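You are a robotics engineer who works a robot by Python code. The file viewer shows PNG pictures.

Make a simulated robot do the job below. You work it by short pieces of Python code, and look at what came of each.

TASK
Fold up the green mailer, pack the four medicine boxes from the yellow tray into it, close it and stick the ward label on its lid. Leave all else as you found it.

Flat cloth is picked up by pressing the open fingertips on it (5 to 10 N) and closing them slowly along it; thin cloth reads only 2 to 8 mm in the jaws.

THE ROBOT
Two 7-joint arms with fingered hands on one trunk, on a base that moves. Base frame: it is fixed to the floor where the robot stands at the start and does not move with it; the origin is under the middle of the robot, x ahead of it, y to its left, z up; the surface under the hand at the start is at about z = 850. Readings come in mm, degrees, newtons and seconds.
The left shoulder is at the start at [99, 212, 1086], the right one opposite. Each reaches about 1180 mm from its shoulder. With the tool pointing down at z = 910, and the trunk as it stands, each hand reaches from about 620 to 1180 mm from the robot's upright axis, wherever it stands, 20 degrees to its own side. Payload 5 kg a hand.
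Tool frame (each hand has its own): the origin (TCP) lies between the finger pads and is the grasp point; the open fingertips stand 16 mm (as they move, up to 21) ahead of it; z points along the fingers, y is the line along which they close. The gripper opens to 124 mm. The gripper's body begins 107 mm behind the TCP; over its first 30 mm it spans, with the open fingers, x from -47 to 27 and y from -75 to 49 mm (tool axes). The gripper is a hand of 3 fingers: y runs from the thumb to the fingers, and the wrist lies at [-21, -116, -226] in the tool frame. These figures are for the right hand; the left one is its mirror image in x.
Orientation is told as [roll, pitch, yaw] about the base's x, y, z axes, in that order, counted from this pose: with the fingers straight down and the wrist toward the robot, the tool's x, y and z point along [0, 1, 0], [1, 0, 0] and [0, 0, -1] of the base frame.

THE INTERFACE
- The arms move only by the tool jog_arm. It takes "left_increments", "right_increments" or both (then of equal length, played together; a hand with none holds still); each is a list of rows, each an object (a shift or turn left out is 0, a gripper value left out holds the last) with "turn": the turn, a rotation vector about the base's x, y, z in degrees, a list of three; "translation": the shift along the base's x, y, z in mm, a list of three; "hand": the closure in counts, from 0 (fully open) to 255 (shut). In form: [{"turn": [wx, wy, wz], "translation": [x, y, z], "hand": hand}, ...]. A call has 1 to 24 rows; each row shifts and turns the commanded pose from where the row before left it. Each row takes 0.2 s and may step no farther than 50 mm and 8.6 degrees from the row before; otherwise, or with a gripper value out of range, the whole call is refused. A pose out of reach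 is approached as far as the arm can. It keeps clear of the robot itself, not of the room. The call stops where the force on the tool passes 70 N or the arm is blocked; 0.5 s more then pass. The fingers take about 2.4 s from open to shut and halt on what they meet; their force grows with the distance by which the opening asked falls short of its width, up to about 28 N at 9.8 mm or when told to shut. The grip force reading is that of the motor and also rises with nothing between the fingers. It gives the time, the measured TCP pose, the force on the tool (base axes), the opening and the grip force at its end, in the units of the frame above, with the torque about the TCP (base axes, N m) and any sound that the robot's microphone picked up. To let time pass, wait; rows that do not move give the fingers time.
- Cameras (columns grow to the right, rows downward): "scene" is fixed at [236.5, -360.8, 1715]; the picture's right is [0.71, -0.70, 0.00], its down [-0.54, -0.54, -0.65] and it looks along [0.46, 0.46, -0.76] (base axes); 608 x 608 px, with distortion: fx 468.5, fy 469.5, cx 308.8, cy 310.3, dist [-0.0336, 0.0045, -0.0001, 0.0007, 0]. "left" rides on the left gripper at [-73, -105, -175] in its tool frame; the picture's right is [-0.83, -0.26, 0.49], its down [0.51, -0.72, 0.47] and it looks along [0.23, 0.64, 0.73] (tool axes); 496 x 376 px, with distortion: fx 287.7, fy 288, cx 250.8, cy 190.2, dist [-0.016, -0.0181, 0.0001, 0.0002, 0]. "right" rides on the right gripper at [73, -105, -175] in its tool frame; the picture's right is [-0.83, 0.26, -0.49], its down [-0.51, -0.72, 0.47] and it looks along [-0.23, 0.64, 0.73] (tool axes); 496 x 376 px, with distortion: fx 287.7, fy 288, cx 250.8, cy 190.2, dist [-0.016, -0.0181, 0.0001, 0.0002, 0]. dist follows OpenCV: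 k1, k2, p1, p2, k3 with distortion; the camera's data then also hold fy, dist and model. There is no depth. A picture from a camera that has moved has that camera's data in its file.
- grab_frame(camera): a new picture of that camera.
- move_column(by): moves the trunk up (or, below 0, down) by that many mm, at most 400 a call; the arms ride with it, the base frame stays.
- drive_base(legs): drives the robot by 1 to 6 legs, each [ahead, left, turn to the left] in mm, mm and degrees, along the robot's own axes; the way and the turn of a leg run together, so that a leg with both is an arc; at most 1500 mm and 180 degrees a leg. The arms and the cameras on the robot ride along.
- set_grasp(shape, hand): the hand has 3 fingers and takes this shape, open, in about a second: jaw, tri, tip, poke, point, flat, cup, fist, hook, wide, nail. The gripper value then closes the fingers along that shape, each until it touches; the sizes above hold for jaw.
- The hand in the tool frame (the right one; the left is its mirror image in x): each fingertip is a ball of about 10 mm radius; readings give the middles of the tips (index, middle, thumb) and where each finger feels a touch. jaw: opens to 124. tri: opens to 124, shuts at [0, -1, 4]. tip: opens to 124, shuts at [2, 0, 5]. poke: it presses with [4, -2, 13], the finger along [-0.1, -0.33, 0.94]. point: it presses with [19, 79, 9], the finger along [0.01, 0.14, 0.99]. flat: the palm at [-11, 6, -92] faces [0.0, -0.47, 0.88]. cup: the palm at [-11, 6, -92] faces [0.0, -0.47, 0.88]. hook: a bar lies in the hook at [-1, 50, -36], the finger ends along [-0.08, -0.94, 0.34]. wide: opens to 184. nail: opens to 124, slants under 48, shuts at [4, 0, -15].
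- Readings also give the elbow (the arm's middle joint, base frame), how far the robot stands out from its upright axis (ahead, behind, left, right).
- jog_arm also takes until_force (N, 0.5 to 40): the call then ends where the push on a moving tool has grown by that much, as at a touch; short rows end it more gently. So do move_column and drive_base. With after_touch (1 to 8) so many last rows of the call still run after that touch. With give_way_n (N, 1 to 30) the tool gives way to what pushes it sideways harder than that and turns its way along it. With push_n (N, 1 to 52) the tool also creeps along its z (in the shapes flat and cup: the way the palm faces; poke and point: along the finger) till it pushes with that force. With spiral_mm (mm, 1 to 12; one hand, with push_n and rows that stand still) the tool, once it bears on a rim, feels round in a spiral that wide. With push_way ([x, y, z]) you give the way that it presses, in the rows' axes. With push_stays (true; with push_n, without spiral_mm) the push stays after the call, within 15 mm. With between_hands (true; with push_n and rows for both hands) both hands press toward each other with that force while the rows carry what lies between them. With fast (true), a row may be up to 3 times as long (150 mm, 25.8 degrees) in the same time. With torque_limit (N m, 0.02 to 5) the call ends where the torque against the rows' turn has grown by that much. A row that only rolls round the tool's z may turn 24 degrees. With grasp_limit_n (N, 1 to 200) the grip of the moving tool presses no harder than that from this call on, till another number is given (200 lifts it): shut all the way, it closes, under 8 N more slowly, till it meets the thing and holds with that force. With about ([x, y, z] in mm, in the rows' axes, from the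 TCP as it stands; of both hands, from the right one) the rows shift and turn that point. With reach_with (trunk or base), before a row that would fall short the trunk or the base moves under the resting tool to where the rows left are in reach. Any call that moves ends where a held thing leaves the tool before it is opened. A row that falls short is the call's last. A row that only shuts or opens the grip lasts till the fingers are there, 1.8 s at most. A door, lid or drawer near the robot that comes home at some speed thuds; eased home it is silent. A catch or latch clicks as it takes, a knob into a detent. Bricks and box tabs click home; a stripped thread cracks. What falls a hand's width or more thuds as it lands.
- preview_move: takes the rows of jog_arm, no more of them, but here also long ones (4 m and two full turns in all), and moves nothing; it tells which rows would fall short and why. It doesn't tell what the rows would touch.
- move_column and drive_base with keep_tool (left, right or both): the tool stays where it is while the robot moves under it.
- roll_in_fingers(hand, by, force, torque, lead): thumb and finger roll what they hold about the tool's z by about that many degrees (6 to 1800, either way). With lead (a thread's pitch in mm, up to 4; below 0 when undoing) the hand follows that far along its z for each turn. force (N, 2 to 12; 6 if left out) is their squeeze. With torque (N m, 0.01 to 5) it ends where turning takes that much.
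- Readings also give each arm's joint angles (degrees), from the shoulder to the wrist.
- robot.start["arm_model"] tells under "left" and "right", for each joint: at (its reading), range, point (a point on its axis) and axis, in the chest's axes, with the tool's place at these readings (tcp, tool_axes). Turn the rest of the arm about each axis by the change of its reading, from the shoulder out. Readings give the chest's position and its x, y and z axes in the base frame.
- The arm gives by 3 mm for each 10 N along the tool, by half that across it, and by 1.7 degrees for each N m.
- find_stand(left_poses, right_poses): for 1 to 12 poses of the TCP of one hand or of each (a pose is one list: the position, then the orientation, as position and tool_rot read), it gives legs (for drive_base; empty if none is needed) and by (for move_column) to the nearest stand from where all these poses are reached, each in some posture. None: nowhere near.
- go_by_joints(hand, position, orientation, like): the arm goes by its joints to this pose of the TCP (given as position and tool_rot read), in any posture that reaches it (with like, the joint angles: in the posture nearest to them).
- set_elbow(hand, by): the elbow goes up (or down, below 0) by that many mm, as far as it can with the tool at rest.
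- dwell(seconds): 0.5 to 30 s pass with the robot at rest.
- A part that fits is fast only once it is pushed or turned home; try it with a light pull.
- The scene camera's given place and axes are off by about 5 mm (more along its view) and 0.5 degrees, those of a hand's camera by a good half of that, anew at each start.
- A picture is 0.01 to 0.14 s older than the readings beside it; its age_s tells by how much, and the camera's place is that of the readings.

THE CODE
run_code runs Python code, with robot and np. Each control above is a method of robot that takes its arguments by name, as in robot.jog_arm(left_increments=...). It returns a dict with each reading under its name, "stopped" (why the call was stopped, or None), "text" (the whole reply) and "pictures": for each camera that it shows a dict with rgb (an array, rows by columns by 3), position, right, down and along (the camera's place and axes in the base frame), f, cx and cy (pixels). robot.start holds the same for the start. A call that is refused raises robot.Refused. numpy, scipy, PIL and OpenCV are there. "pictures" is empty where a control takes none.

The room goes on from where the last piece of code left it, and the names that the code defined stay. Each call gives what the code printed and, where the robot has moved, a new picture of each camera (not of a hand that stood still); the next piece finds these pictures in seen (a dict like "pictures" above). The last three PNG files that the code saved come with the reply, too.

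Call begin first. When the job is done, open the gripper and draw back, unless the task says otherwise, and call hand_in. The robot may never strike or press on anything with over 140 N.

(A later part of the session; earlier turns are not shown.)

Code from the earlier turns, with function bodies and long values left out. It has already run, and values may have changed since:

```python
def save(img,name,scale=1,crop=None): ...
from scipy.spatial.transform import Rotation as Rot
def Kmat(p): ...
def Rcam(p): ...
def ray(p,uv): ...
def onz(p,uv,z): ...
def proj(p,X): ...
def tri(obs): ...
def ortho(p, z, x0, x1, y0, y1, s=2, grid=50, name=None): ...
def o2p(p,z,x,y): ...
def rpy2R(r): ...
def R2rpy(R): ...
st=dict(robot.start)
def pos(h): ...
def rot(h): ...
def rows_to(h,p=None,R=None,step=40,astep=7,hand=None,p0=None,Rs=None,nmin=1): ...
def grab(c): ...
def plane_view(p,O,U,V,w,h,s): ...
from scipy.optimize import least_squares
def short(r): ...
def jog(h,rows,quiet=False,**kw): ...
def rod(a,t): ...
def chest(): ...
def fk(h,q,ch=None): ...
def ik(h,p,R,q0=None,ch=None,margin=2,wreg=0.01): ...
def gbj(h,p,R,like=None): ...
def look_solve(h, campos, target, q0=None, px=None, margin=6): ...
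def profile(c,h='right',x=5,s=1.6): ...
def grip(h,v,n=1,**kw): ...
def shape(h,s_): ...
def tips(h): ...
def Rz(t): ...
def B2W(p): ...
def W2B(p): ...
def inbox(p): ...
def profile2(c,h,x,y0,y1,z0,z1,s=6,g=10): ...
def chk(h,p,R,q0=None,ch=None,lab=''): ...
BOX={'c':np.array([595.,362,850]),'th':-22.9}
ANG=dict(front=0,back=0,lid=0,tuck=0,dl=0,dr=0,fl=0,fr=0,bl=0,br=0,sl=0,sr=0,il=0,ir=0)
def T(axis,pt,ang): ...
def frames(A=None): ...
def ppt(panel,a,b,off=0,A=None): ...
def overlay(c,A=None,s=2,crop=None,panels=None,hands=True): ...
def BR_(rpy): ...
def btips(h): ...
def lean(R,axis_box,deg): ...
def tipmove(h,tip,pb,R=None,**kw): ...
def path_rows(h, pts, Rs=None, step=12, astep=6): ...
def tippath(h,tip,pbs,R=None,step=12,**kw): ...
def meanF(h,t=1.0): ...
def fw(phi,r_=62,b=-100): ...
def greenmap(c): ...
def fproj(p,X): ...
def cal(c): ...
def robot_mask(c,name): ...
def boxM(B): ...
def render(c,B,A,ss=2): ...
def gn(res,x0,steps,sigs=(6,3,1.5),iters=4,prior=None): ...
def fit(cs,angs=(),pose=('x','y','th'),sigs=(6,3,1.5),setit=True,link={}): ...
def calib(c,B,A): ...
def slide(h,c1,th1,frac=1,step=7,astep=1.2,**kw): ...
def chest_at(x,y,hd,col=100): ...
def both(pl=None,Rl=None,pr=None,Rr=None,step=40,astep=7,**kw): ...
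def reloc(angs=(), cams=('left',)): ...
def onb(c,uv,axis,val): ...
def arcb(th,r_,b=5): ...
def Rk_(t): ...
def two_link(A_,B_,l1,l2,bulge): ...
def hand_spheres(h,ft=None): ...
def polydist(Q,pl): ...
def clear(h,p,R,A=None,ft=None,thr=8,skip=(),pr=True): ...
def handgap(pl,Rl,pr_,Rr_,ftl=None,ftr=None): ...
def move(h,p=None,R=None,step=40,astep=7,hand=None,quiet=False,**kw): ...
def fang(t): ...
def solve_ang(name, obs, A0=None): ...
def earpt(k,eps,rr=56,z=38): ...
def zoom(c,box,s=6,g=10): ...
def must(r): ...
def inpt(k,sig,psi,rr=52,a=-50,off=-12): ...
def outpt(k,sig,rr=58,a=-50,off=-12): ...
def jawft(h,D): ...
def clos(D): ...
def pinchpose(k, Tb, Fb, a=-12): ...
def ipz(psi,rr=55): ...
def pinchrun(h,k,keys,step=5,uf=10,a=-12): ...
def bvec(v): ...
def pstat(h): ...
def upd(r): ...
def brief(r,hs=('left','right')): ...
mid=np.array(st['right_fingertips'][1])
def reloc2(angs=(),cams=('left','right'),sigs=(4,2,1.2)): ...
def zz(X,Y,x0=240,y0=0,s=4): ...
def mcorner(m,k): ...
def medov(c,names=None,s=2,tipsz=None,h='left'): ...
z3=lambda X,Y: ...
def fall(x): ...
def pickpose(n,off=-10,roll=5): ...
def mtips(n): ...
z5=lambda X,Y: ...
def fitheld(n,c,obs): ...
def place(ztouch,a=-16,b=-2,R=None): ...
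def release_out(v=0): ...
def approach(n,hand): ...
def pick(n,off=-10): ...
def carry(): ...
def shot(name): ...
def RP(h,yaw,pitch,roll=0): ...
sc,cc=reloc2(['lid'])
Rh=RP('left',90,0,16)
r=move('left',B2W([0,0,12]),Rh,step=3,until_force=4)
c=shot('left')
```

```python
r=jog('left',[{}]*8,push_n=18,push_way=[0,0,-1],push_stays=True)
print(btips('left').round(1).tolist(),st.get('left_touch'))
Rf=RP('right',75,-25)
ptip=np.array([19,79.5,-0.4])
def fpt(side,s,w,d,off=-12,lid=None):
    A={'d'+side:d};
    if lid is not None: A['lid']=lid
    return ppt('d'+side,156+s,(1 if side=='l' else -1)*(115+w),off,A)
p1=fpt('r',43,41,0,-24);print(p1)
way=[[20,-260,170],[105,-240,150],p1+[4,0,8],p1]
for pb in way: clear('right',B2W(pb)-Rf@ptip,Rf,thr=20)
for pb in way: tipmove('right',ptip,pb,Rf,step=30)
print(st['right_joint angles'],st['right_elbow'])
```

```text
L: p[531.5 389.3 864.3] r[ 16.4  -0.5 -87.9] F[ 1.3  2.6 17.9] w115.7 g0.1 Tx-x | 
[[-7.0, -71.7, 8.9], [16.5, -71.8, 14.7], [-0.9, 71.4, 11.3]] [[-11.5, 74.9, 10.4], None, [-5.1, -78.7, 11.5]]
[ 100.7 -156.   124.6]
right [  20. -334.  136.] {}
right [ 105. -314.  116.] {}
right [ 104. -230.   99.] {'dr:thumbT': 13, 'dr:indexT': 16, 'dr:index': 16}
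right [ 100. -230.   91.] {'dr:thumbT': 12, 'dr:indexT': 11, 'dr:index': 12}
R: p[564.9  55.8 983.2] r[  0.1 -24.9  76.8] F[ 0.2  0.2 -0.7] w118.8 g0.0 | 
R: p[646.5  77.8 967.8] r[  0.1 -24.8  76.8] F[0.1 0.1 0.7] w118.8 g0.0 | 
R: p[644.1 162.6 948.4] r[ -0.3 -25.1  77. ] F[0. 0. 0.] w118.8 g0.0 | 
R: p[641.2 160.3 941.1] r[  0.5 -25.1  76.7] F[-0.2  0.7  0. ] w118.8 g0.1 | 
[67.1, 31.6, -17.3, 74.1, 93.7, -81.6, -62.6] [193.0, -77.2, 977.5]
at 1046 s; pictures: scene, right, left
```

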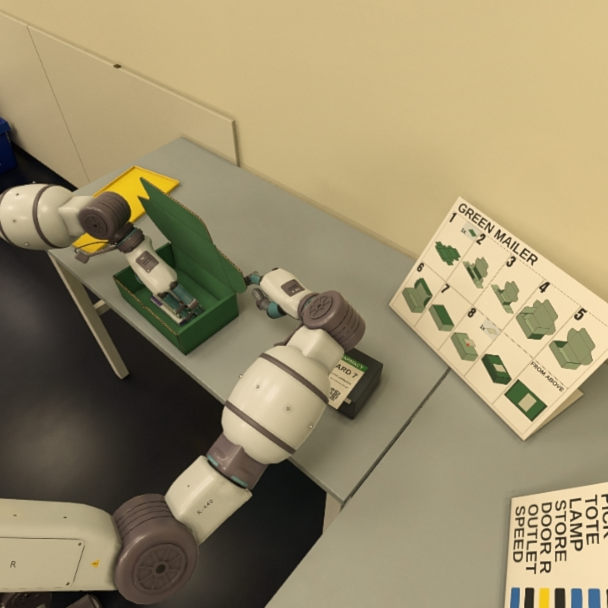

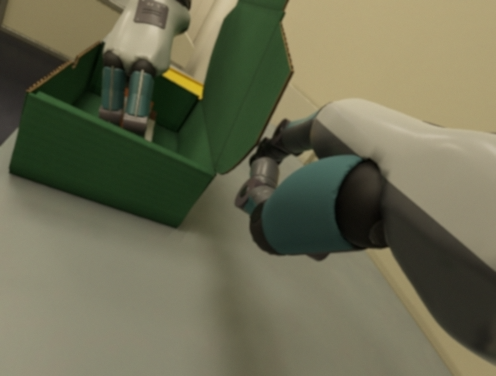

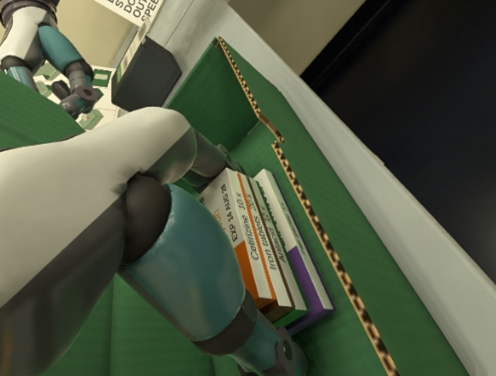

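```python
L0=ANG['lid']
def dpath(side,ds,off=-9):
    return [fpt(side,43,np.interp(d,[0,100],[42,37]),d,off,L0+12*min(d/25,1)*max(np.cos(np.radians(d)),0)) for d in ds]
pts=dpath('r',range(0,51,10));print(np.array(pts))
r=tippath('right',ptip,pts,Rf,step=6)
pstat('right');print(st.get('right_touch'))
cr=shot('right');sc=shot('scene')
ANG['dr']=45;ANG['lid']=L0+8
fit([cr,sc],['lid','dr'],pose=())
save(overlay(cr),'or.png');save(overlay(sc,s=4,crop=(90,160,290,360)),'os.png')
```

```text
[[  85.8 -157.   122.2]
 [  75.1 -157.4  120.5]
 [  65.1 -156.6  117.5]
 [  57.7 -154.6  114.7]
 [  52.4 -151.4  113.3]
 [  47.9 -147.3  112.4]]
R: p[588.  168.4 931. ] r[  0.1 -25.8  75.6] F[ 8.9 -5.4  2.5] w118.8 g0.1 Tx-- | 
   F [ 9.  -8.1  3.4] tcp [  49.2 -223.5   80.9] tips [[52.0, -153.0, 113.0], [52.0, -262.0, 140.0], [32.0, -199.0, 127.0]] g 0.1 w 118.8
[[23.9, 82.8, 8.2], None, None]
fit {'lid': 32.0, 'dr': 43.8} 2323.3
at 1052 s; pictures: scene, right, or.png, os.png
```

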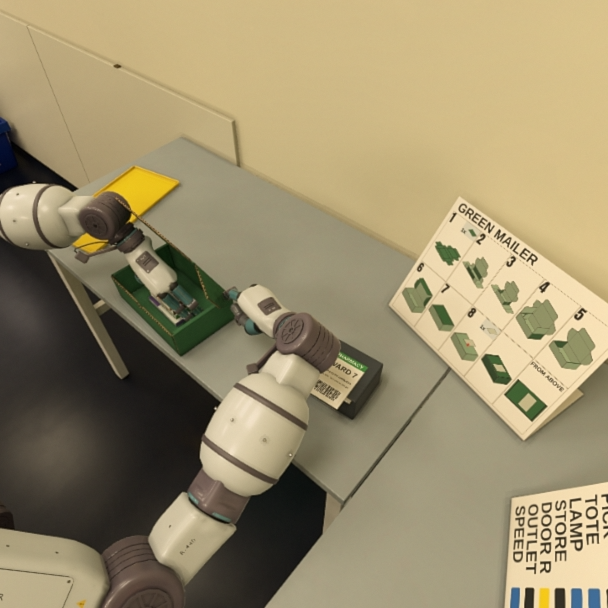

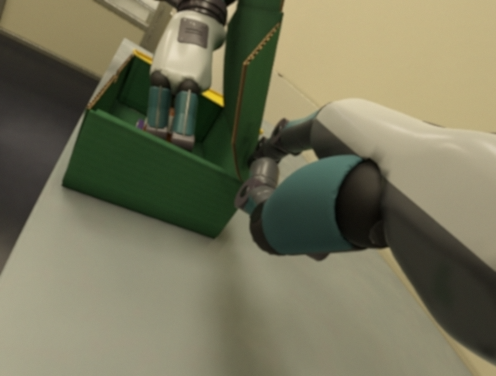

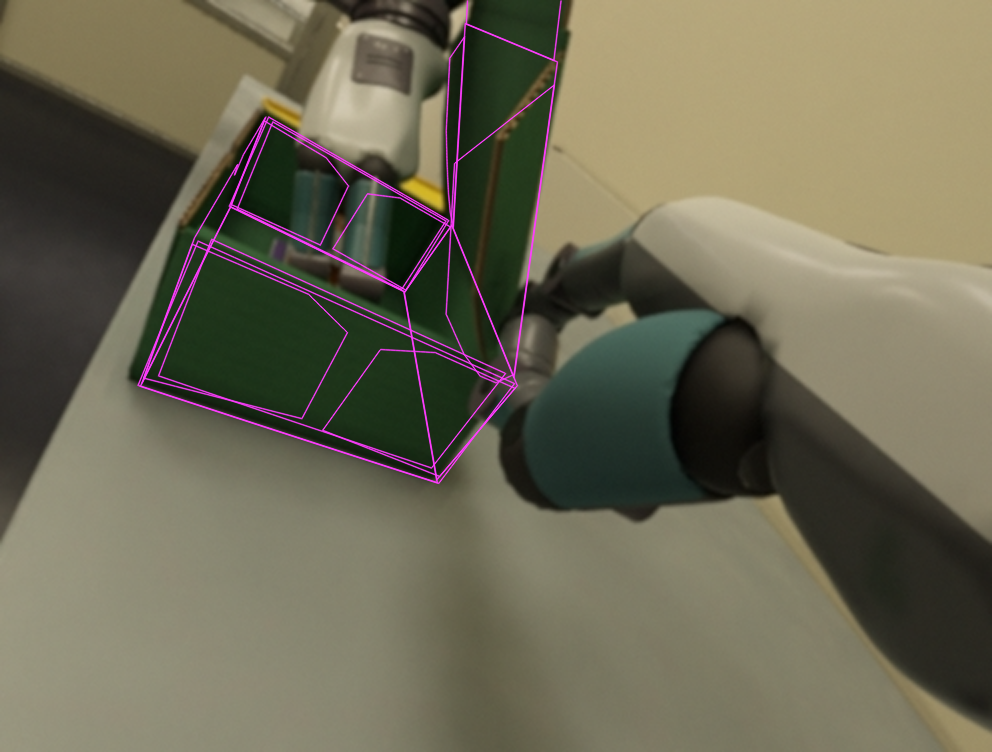

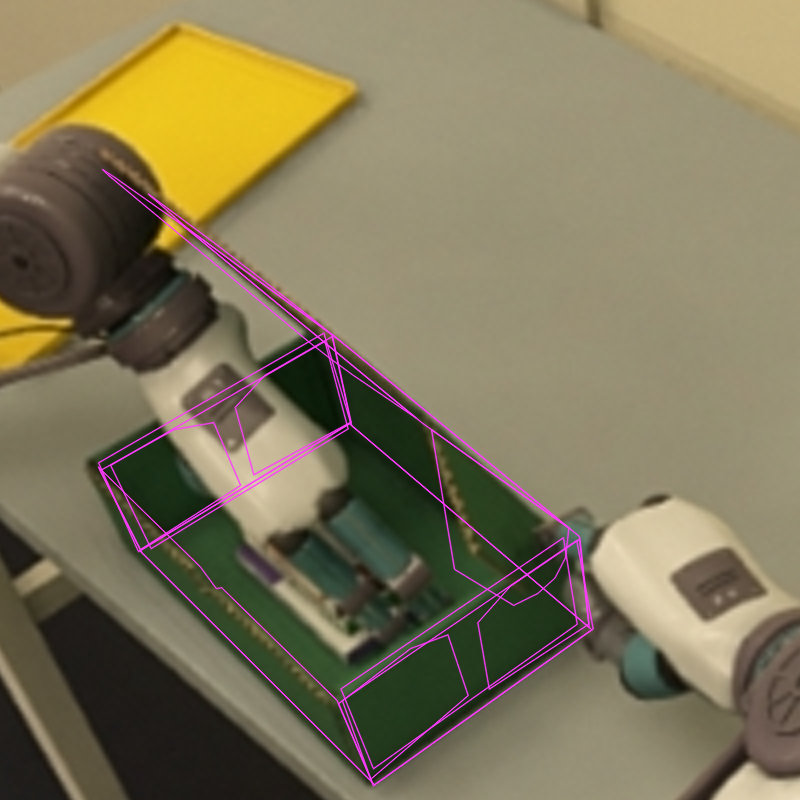

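```python
def tipnow(h,tp): return W2B(pos(h)+rot(h)@tp)
for pb in ([54,-150,113],[60,-152,115],[66,-153,117]):
    tipmove('right',ptip,pb,Rf,step=4,quiet=True)
    F=meanF('right',.6)
    cr=shot('right');sc=shot('scene');ANG['dr']=25
    fit([cr,sc],['lid','dr'],sigs=(3,1.5))
    print(pb,F,btips('right')[0].round(1),st.get('right_touch'))
save(overlay(cr),'or.png');save(overlay(sc,s=4,crop=(90,160,290,360)),'os.png');save(zoom(cr,(200,90,300,220),s=7,g=20),'z.png')
```

```text
fit {'x': 526.9, 'y': 393.1, 'th': 0.2, 'lid': 29.5, 'dr': 25.0} 1809.7
[54, -150, 113] [ 3.3 -3.   4. ] [  59.4 -151.3  112.7] [[25.9, 86.4, 7.2], None, None]
fit {'x': 528.1, 'y': 392.5, 'th': 0.2, 'lid': 29.5, 'dr': 25.0} 1814.4
[60, -152, 115] [ 3.5 -1.7  0.8] [  56.9 -152.2  109.8] [[24.7, 83.7, 8.0], None, None]
fit {'x': 529.1, 'y': 391.5, 'th': -0.4, 'lid': 24.8, 'dr': 40.2} 1619.9
[66, -153, 117] [ 0.8 -0.1  0.5] [  64.8 -152.6  115.9] [[26.9, 77.7, 3.7], None, None]
at 1062 s; pictures: scene, right, or.png, os.png, z.png
```

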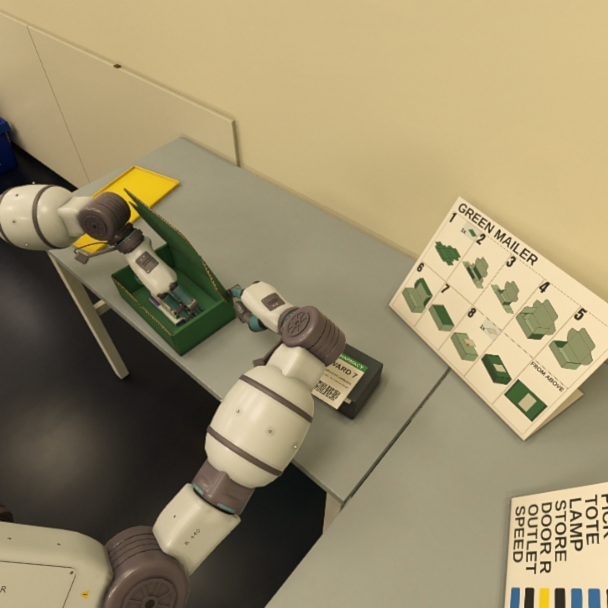

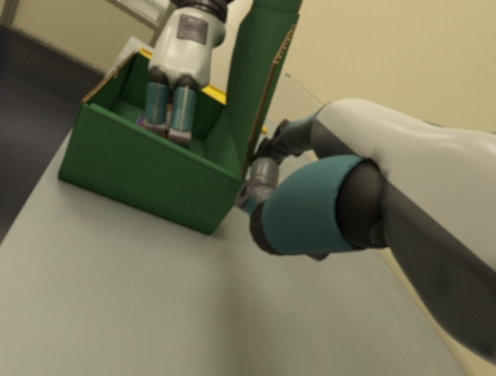

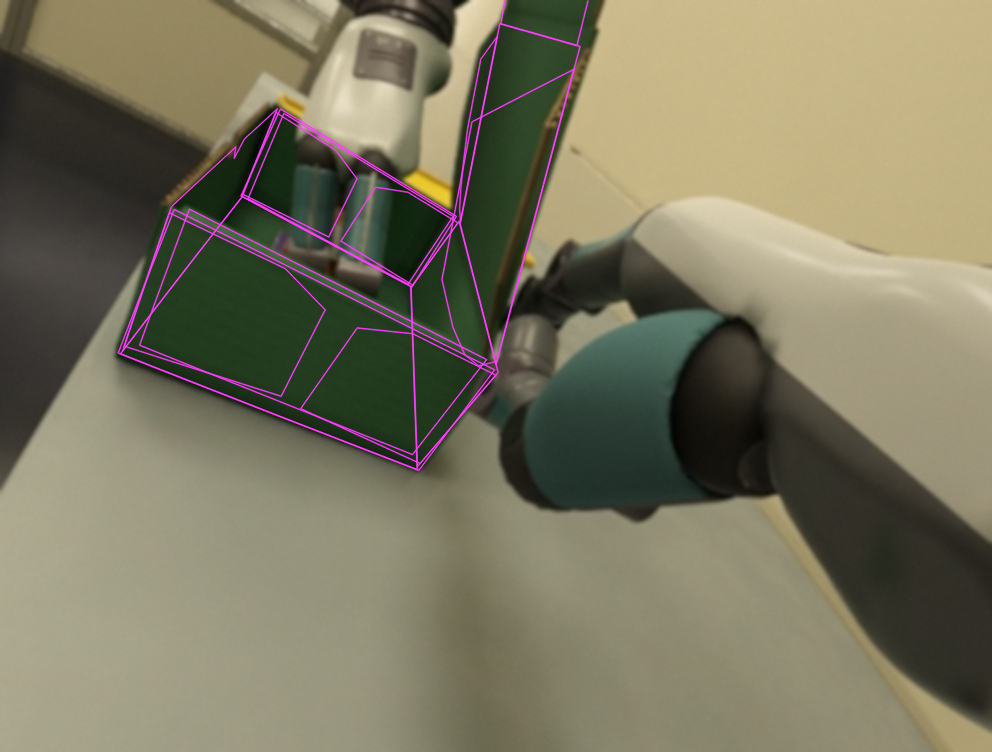

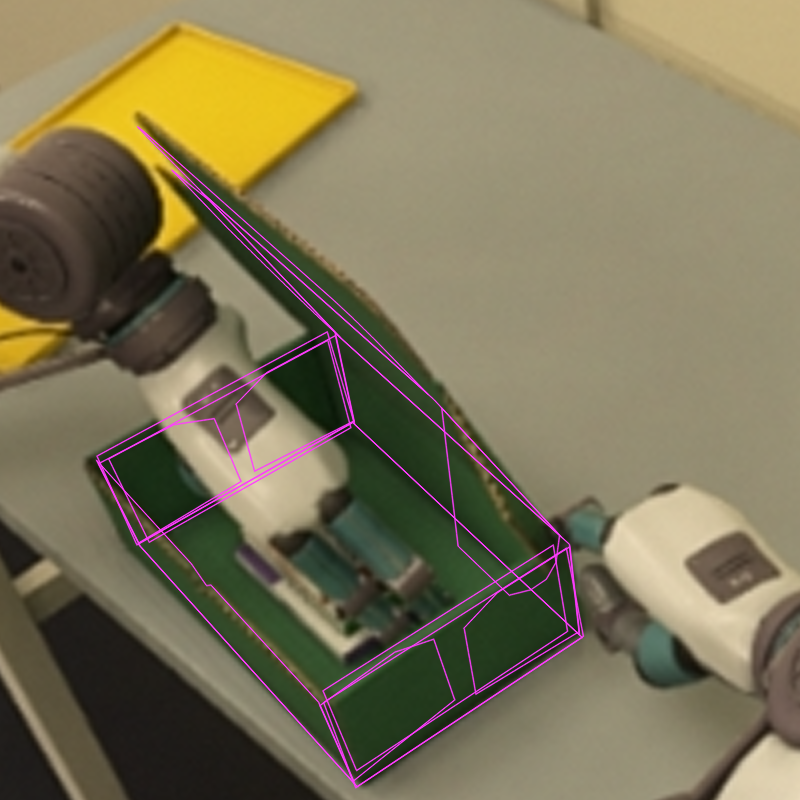

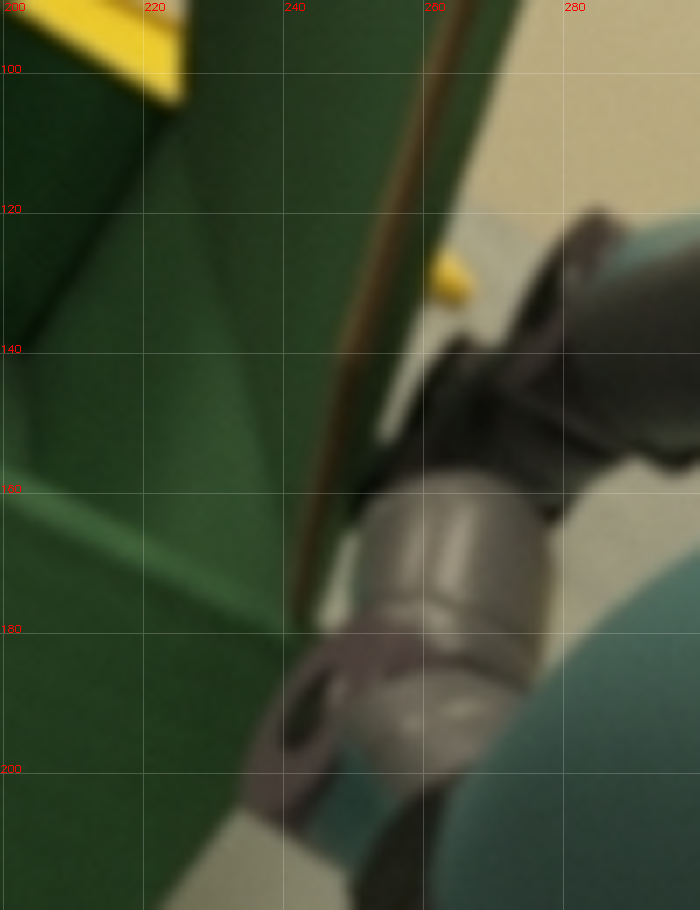

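```python
tipmove('right',ptip,[92,-160,122],Rf,step=8,quiet=True)
tipmove('right',ptip,[95,-250,150],Rf,step=25,quiet=True)
tipmove('right',ptip,[0,-270,190],Rf,step=30,quiet=True)
BOX['c'][:2]=[530,390.5];BOX['th']=1.3;ANG['dr']=8;ANG['lid']=16
cr=shot('right');sc=shot('scene');cl=shot('left')
fit([cr,cl,sc],['lid'],sigs=(3,1.5))
save(overlay(cr),'or.png');save(overlay(sc,s=4,crop=(90,160,290,360)),'os.png');save(overlay(cl),'ol.png')
print(meanF('left'))
```

```text
fit {'x': 524.4, 'y': 390.9, 'th': 0.1, 'lid': 22.1} 5982.0
[-1.4  0.4 18.4]
at 1072 s; pictures: scene, right, or.png, os.png, ol.png
```

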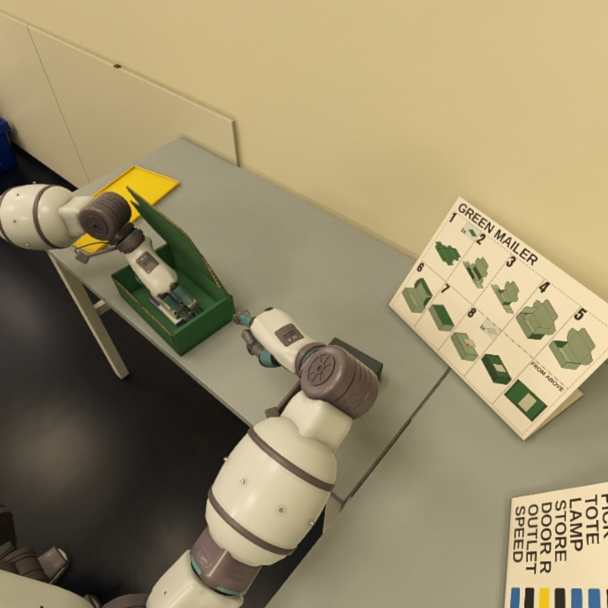

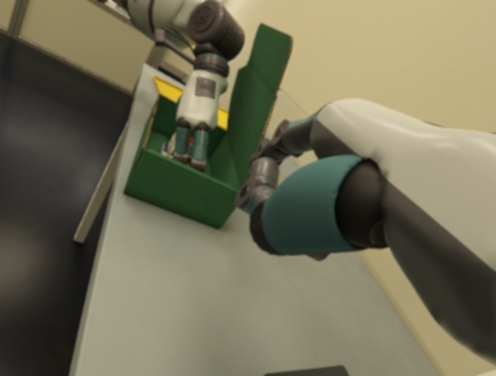

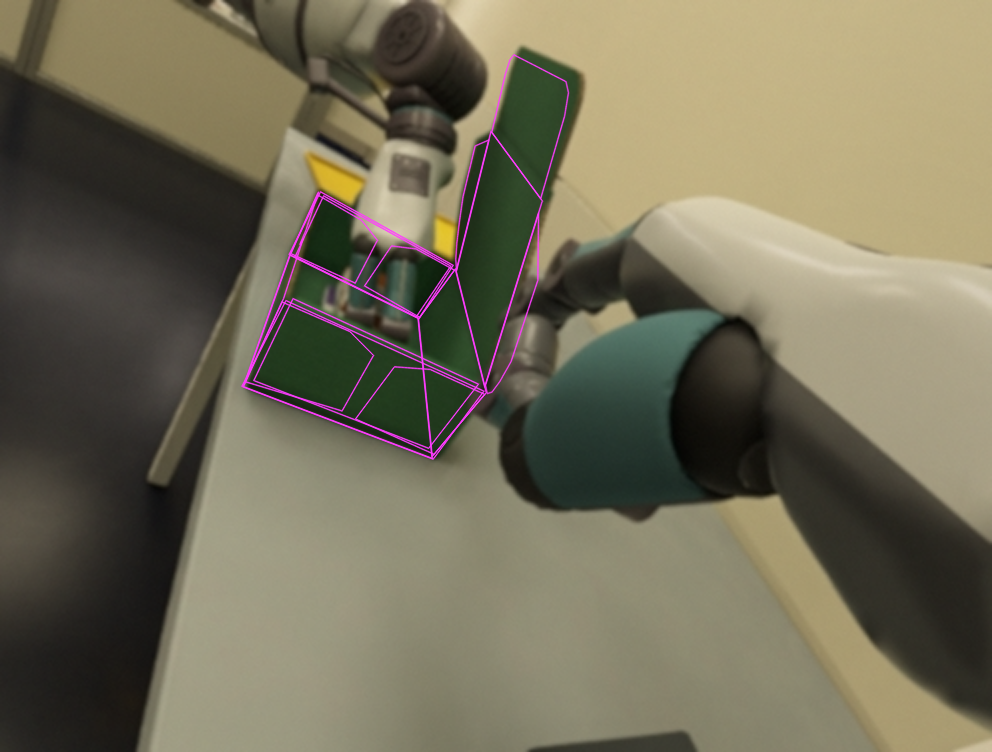

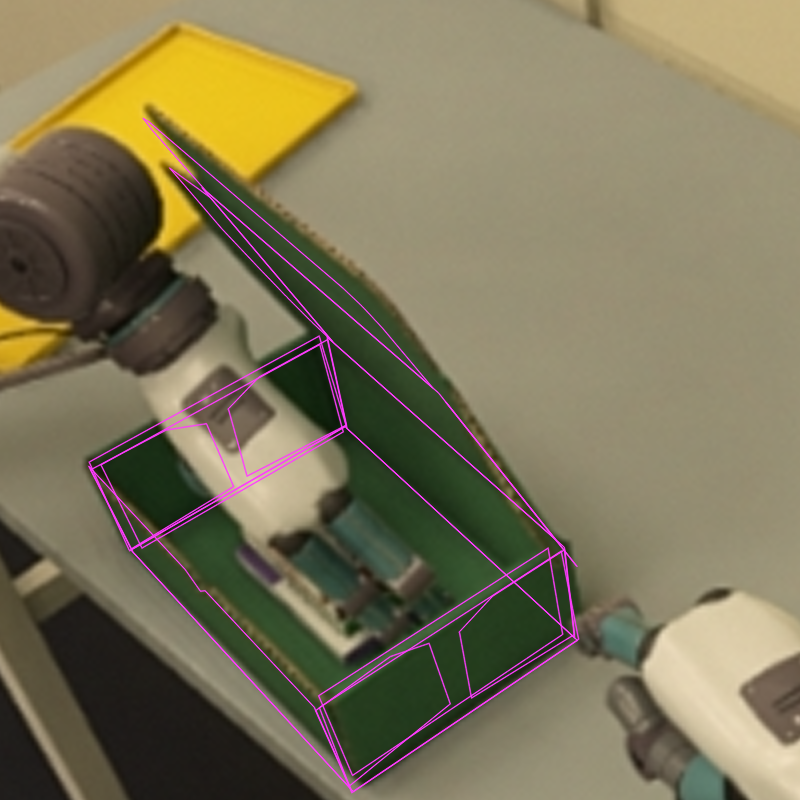

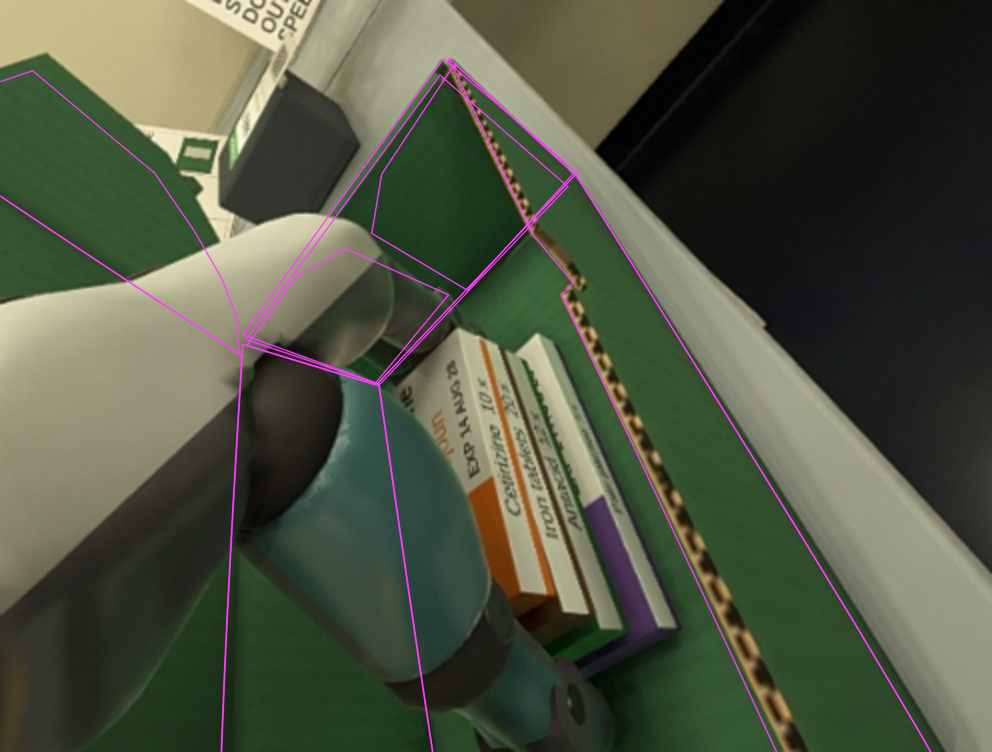

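```python
BOX['c'][:2]=[529,391];BOX['th']=1.2;ANG['dr']=13;ANG['lid']=20
tipmove('right',ptip,[-30,-320,200],Rf,step=30,quiet=True)
shape('right','flat');print(st['right_fingertips'],mid)
nT=np.array([0,-.47,.88]);nT/=np.linalg.norm(nT);fT=np.array([0,nT[2],-nT[1]])
def Rpad(h,yaw=0,down=15,tilt=0):
    # fingers ahead, pitched down by `down`, turned inward by `yaw`; palm faces the box middle
    s=1 if h=='right' else -1
    f=np.array([1,0,0.]);n=np.array([0,s,0.])
    M=np.c_[np.cross(f,n),f,n]@np.c_[np.cross(fT,nT),fT,nT].T
    return Rz(BOX['th']+s*yaw)@Rot.from_euler('y',down,degrees=True).as_matrix()@Rot.from_euler('x',s*tilt,degrees=True).as_matrix()@M
FT=np.array(st['right_fingertips']);print('along fingers',FT@fT,'along normal',FT@nT,'palm',np.array([-11,6,-92])@fT,np.array([-11,6,-92])@nT)
for dn in (10,25,40):
    R=Rpad('right',0,dn)
    for pb in ([0,-260,200],[95,-95,215],[90,-195,170],[40,-120,160]):
        chk('right',B2W(pb)-R@FT[1],R,q0=st['right_joint angles'],lab=str(dn))
```

```text
[[16.4, 113.3, -24.6], [-14.6, 122.1, -15.2], [52.0, 68.9, -59.1]] [-15.  130.2 -24. ]
along fingers [ 88.3 100.5  32.9] along normal [-75.1 -70.9 -84.6] palm -38.04952168783681 -83.97757974201707
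10 right [ 436.5  200.  1081.8] [ 85.3   8.8 -27.3] q [ 35. -17.  29. 138.  43. -84.  51.] err 0.0 0.0 elb [-16. 282. 810.] wr [ 231.   51. 1097.]
10 right [ 528.   366.9 1096.8] [ 85.3   8.8 -27.3] q [ 36. -19.   4. 128.  21. -68.  61.] err 0.0 0.0 elb [ -0. 310. 823.] wr [ 322.  218. 1112.]
10 right [ 525.1  266.8 1051.8] [ 85.3   8.8 -27.3] q [ 37. -19.  19. 127.  35. -72.  49.] err 0.0 0.0 elb [  1. 301. 820.] wr [ 319.  118. 1067.]
10 right [ 473.6  340.8 1041.8] [ 85.3   8.8 -27.3] q [ 26. -19.   6. 133.  28. -65.  55.] err 0.0 0.0 elb [-80. 306. 807.] wr [ 268.  192. 1057.]
25 right [ 448.   200.2 1105.7] [ 77.6  21.9 -29.3] q [ 41.  -6.  22. 139.  36. -98.  73.] err 0.0 0.0 elb [ 45. 196. 811.] wr [ 253.   52. 1174.]
25 right [ 539.6  367.1 1120.7] [ 77.6  21.9 -29.3] q [ 46. -19.   4. 127.  13. -88.  74.] err 0.0 0.0 elb [ 75. 313. 851.] wr [ 345.  219. 1189.]
25 right [ 536.6  267.1 1075.7] [ 77.6  21.9 -29.3] q [ 44. -12.  14. 127.  25. -88.  69.] err 0.1 0.0 elb [ 63. 249. 826.] wr [ 342.  119. 1144.]
25 right [ 485.1  341.  1065.7] [ 77.6  21.9 -29.3] q [ 36. -19.   6. 134.  17. -86.  69.] err 0.0 0.0 elb [ -1. 309. 822.] wr [ 290.  193. 1134.]
40 right [ 465.3  200.6 1125.8] [ 68.4  34.5 -33.7] q [  49.    7.   14.  134.   39. -110.   94.] err 0.1 0.0 elb [110.  91. 843.] wr [ 295.   53. 1243.]
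40 right [ 556.9  367.5 1140.8] [ 68.4  34.5 -33.7] q [  57.  -10.   -0.  122.   15. -104.   91.] err 0.0 0.0 elb [159. 246. 879.] wr [ 387.  220. 1258.]
40 right [ 554.   267.4 1095.8] [ 68.4  34.5 -33.7] q [  53.   -3.    9.  123.   25. -103.   87.] err 0.1 0.0 elb [134. 180. 853.] wr [ 384.  120. 1213.]
40 right [ 502.4  341.4 1085.8] [ 68.4  34.5 -33.7] q [  47.  -12.    3.  130.   15. -104.   85.] err 0.1 0.0 elb [ 87. 261. 840.] wr [ 332.  193. 1203.]
at 1076 s; pictures: scene, right
```

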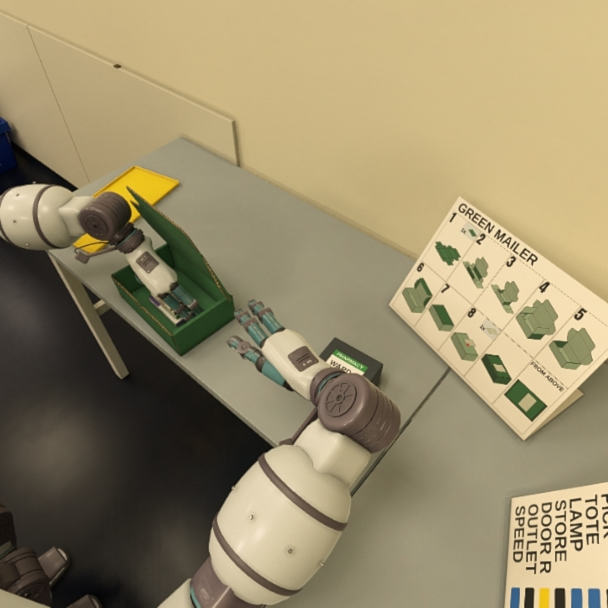

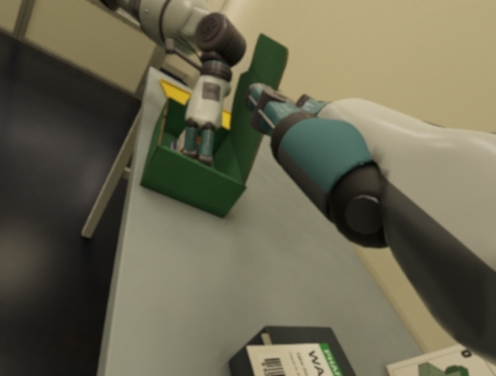

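```python
Rh=rot('left');p=W2B(pos('left'))
move('left',B2W(p+[-3,0,14]),RP('left',90,0,16),step=5,quiet=True)
move('left',B2W([-20,0,70]),RP('left',90,0,16),step=15,quiet=True)
move('left',B2W([-60,0,130]),RP('left',90,0,18),step=25,quiet=True)
move('left',B2W([-110,270,200]),BR_([25,0,-80]),step=35,quiet=True)
shape('right','point')
tipmove('right',ptip,[-120,-300,230],RP('right',60,-20,10),step=35)
r=upd(robot.drive_base(legs=[[-130,0,0]],keep_tool='both'));brief(r)
print(st['robot x, y, heading'],st['left_joint angles'],st['right_joint angles'],st['chest position'])
sc,cc=reloc2(['lid','dr'])
save(overlay(sc,s=4,crop=(90,160,290,360)),'os.png');save(overlay(cc[0]),'ol.png');save(overlay(cc[1]),'or.png')
```

```text
R: p[ 394.6   15.6 1056.1] r[-10.7 -19.9  61.5] F[ 0.2  0.5 -0.5] w0.1 g0.0 | 
L: p[ 414.7  658.  1049.3] r[ 24.8  -0.1 -79. ] F[-0.2 -0.7 -0.5] w116.1 g0.0 | R: p[ 396.1   14.4 1056.2] r[-10.3 -19.9  61.7] F[ 0.3  0.7 -0.3] w0.1 g0.1 | 
[-318.9, 360.1, 2.2] [83.5, 61.0, -48.7, 106.7, 88.9, -63.7, -51.5] [48.9, 53.5, -1.3, 106.2, 90.7, -71.3, -41.7] [-271.3, 360.5, 1269.6]
fit {'x': 526.3, 'y': 390.5, 'th': 0.2, 'lid': 20.8, 'dr': 21.1} 570.1
fit {'x': 524.4, 'y': 393.7, 'th': -0.6} 1702.7
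OD {'d': array([ 7.8, 10.9,  0. ]), 'th': np.float64(1.6292335749519504)}
at 1093 s; pictures: scene, right, left, os.png, ol.png, or.png
```

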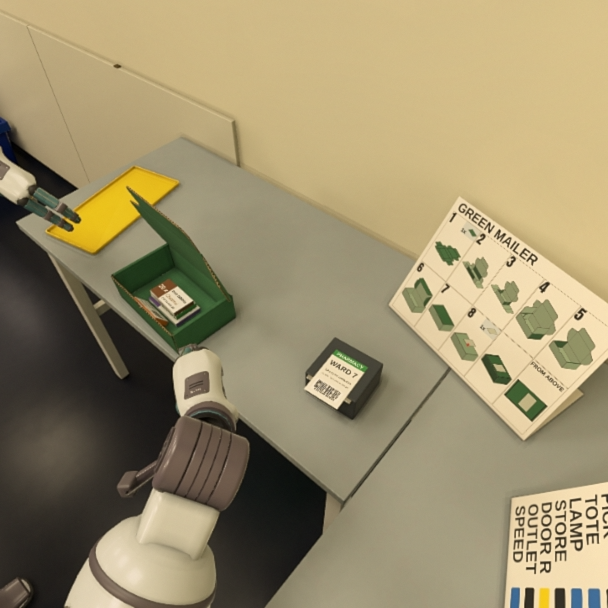

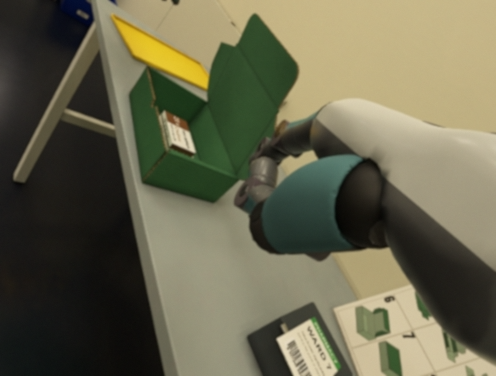

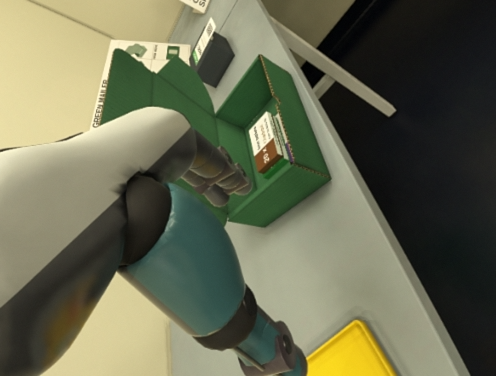

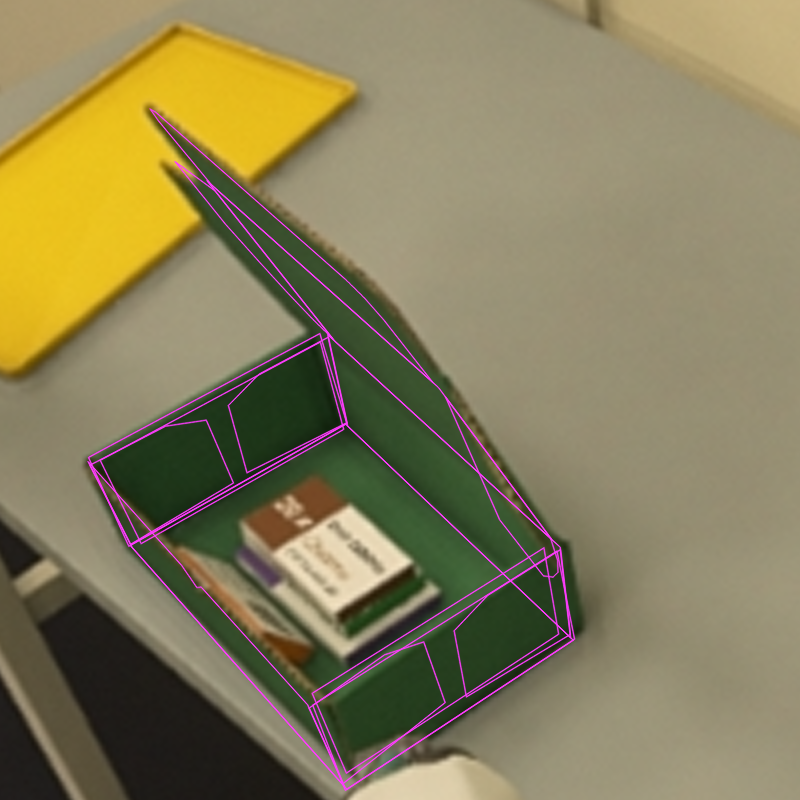

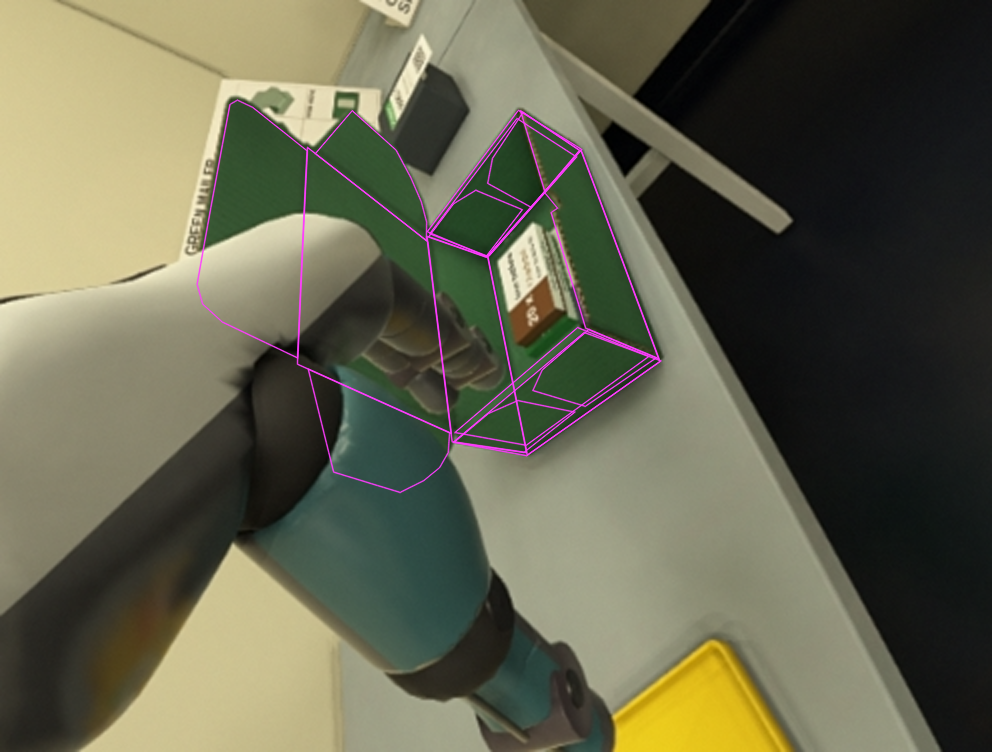

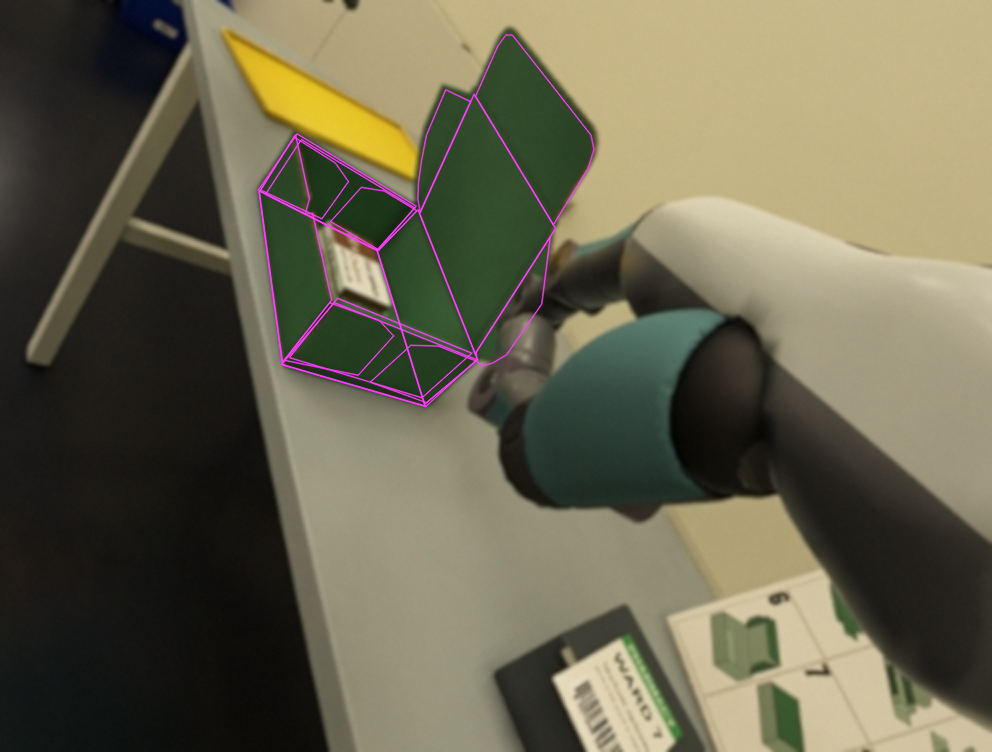

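```python
move('left',B2W([-60,30,170]),RP('left',90,0,10),step=35)
ca=shot('left')
move('left',B2W([-10,60,150]),RP('left',90,0,25),step=35,quiet=True) if False else None
sc=shot('scene')
save(zoom(ca,(200,150,420,376),s=4,g=20),'z.png');save(zoom(sc,(120,260,210,345),s=10,g=10),'zs.png')
print(ca['position'],W2B(ca['position']))
```

```text
L: p[ 465.3  420.6 1020.5] r[  9.9   0.1 -89.7] F[-0.1 -0.1 -0.5] w116.1 g0.0 | 
[ 362.4  523.9 1182. ] [-163.4  134.   332. ]
at 1097 s; pictures: scene, left, z.png, zs.png
```

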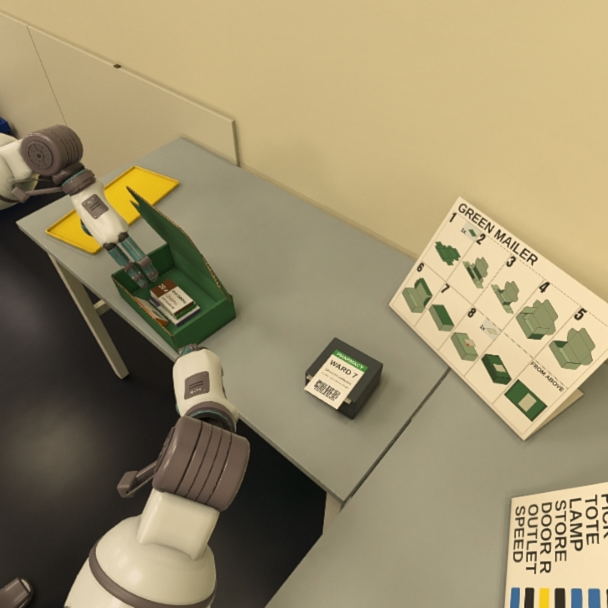

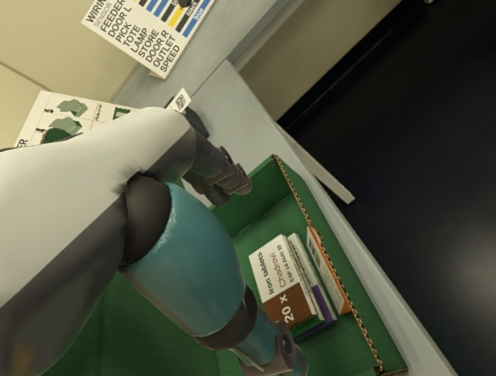

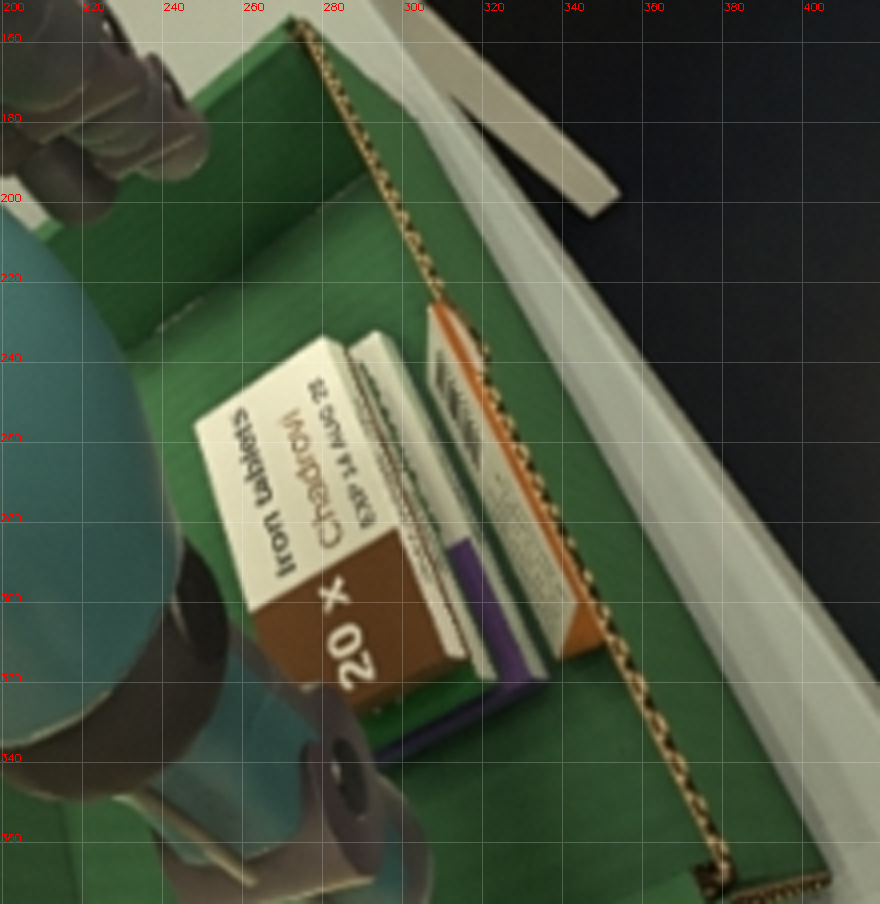

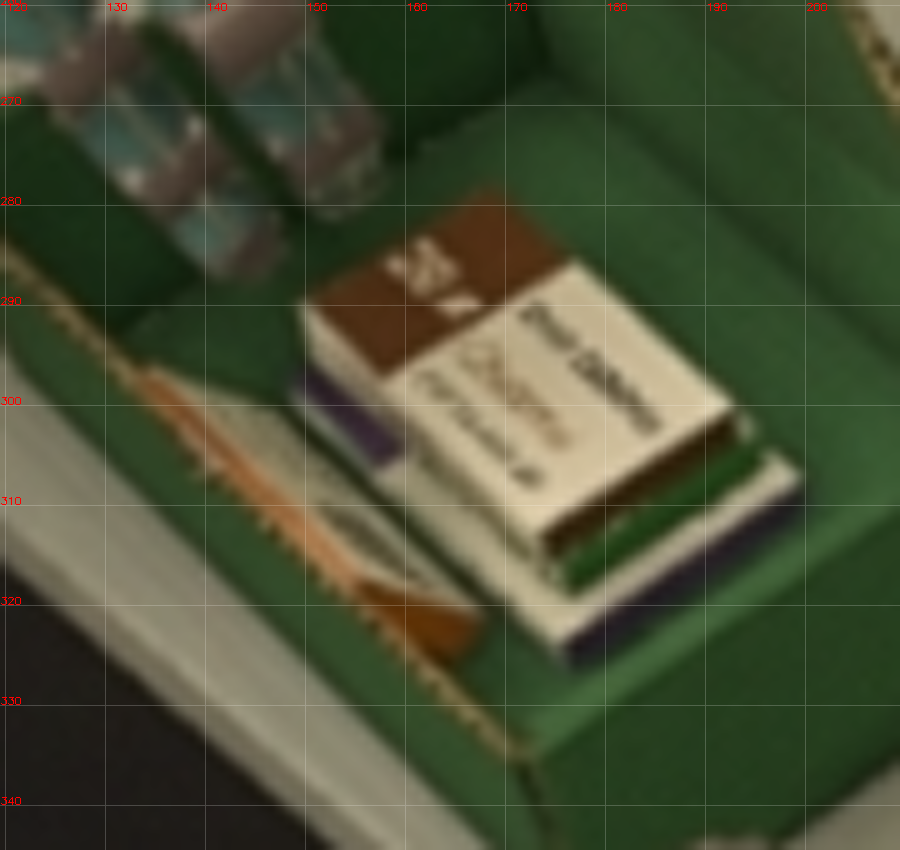

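```python
za=lambda X,Y: zz(X,Y,200,150,4); zs=lambda X,Y: zz(X,Y,120,260,10)
pts={'UR':((ca,za(430,305)),(sc,zs(358,578))),'LR':((ca,za(428,385)),(sc,zs(478,612))),'UL':((ca,za(575,603)),(sc,zs(150,368))),'LL':((ca,za(557,658)),(sc,zs(283,408)))}
for k,o in pts.items():
    X,e=tri(o);print(k,W2B(X),np.round(e,1))
def ocorn(x,su,sv,sn):
    be=np.radians(x[3]);u=np.array([np.cos(be),0,np.sin(be)]);n=np.array([np.sin(be),0,-np.cos(be)])
    return np.array(x[:3])+Rz(x[4])@(su*22.5*u+sv*45.5*np.array([0,1,0])+sn*6*n)
K={'UR':(1,-1,1),'LR':(-1,-1,1),'UL':(1,1,1),'LL':(-1,1,1)}
def f(x):
    out=[(proj(c,B2W(ocorn(x,*K[k]))[None])[0]-uv)*(1 if c is ca else .5) for k,o in pts.items() for c,uv in o]
    return np.r_[np.concatenate(out),ocorn(x,-1,0,-1)[2]-3]
s=least_squares(f,[-60,0,25,120,0]);xo=s.x;print(xo,np.abs(s.fun).max())
for nm,k in (('brown nr',(325,336)),('brown fr',(193,424)),('brown nl',(448,655))): print(nm,W2B(onz(ca,za(*k),850+43)))
for nm,k in (('purple nr',(376,331)),('purple nl',(530,680))): print(nm,W2B(onz(ca,za(*k),850+15)))
shape('left','tip');upd(robot.dwell(seconds=1));print(st['left_fingertips'],st['left_width'])
grip('left',25,3);print(st['left_fingertips'],st['left_width'])
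```

```text
UR [-66.4 -33.5  46.4] [1.7 1.7]
LR [-42.4 -30.5  11.1] [1.8 1.8]
UL [-68.1  57.2  46.4] [0.6 0.6]
LL [-43.6  57.9  11. ] [2. 2.]
[-61.3  12.3  24.9 122.8   0.9] 1.0013459788810053
brown nr [-31.7 -46.8  43. ]
brown fr [ 24.6 -47.4  43. ]
brown nl [-30.6  53.2  43. ]
purple nr [-36.9 -54.8  15. ]
purple nl [-37.6  60.7  15. ]
[[0.6, 72.0, 3.5], [13.6, -3.8, -56.5], [-0.9, -71.8, 1.3]] 117.7
[[0.1, 63.8, 4.4], [13.6, -3.8, -56.5], [0.1, -67.8, 3.0]] 110.1
at 1102 s; pictures: scene, left
```

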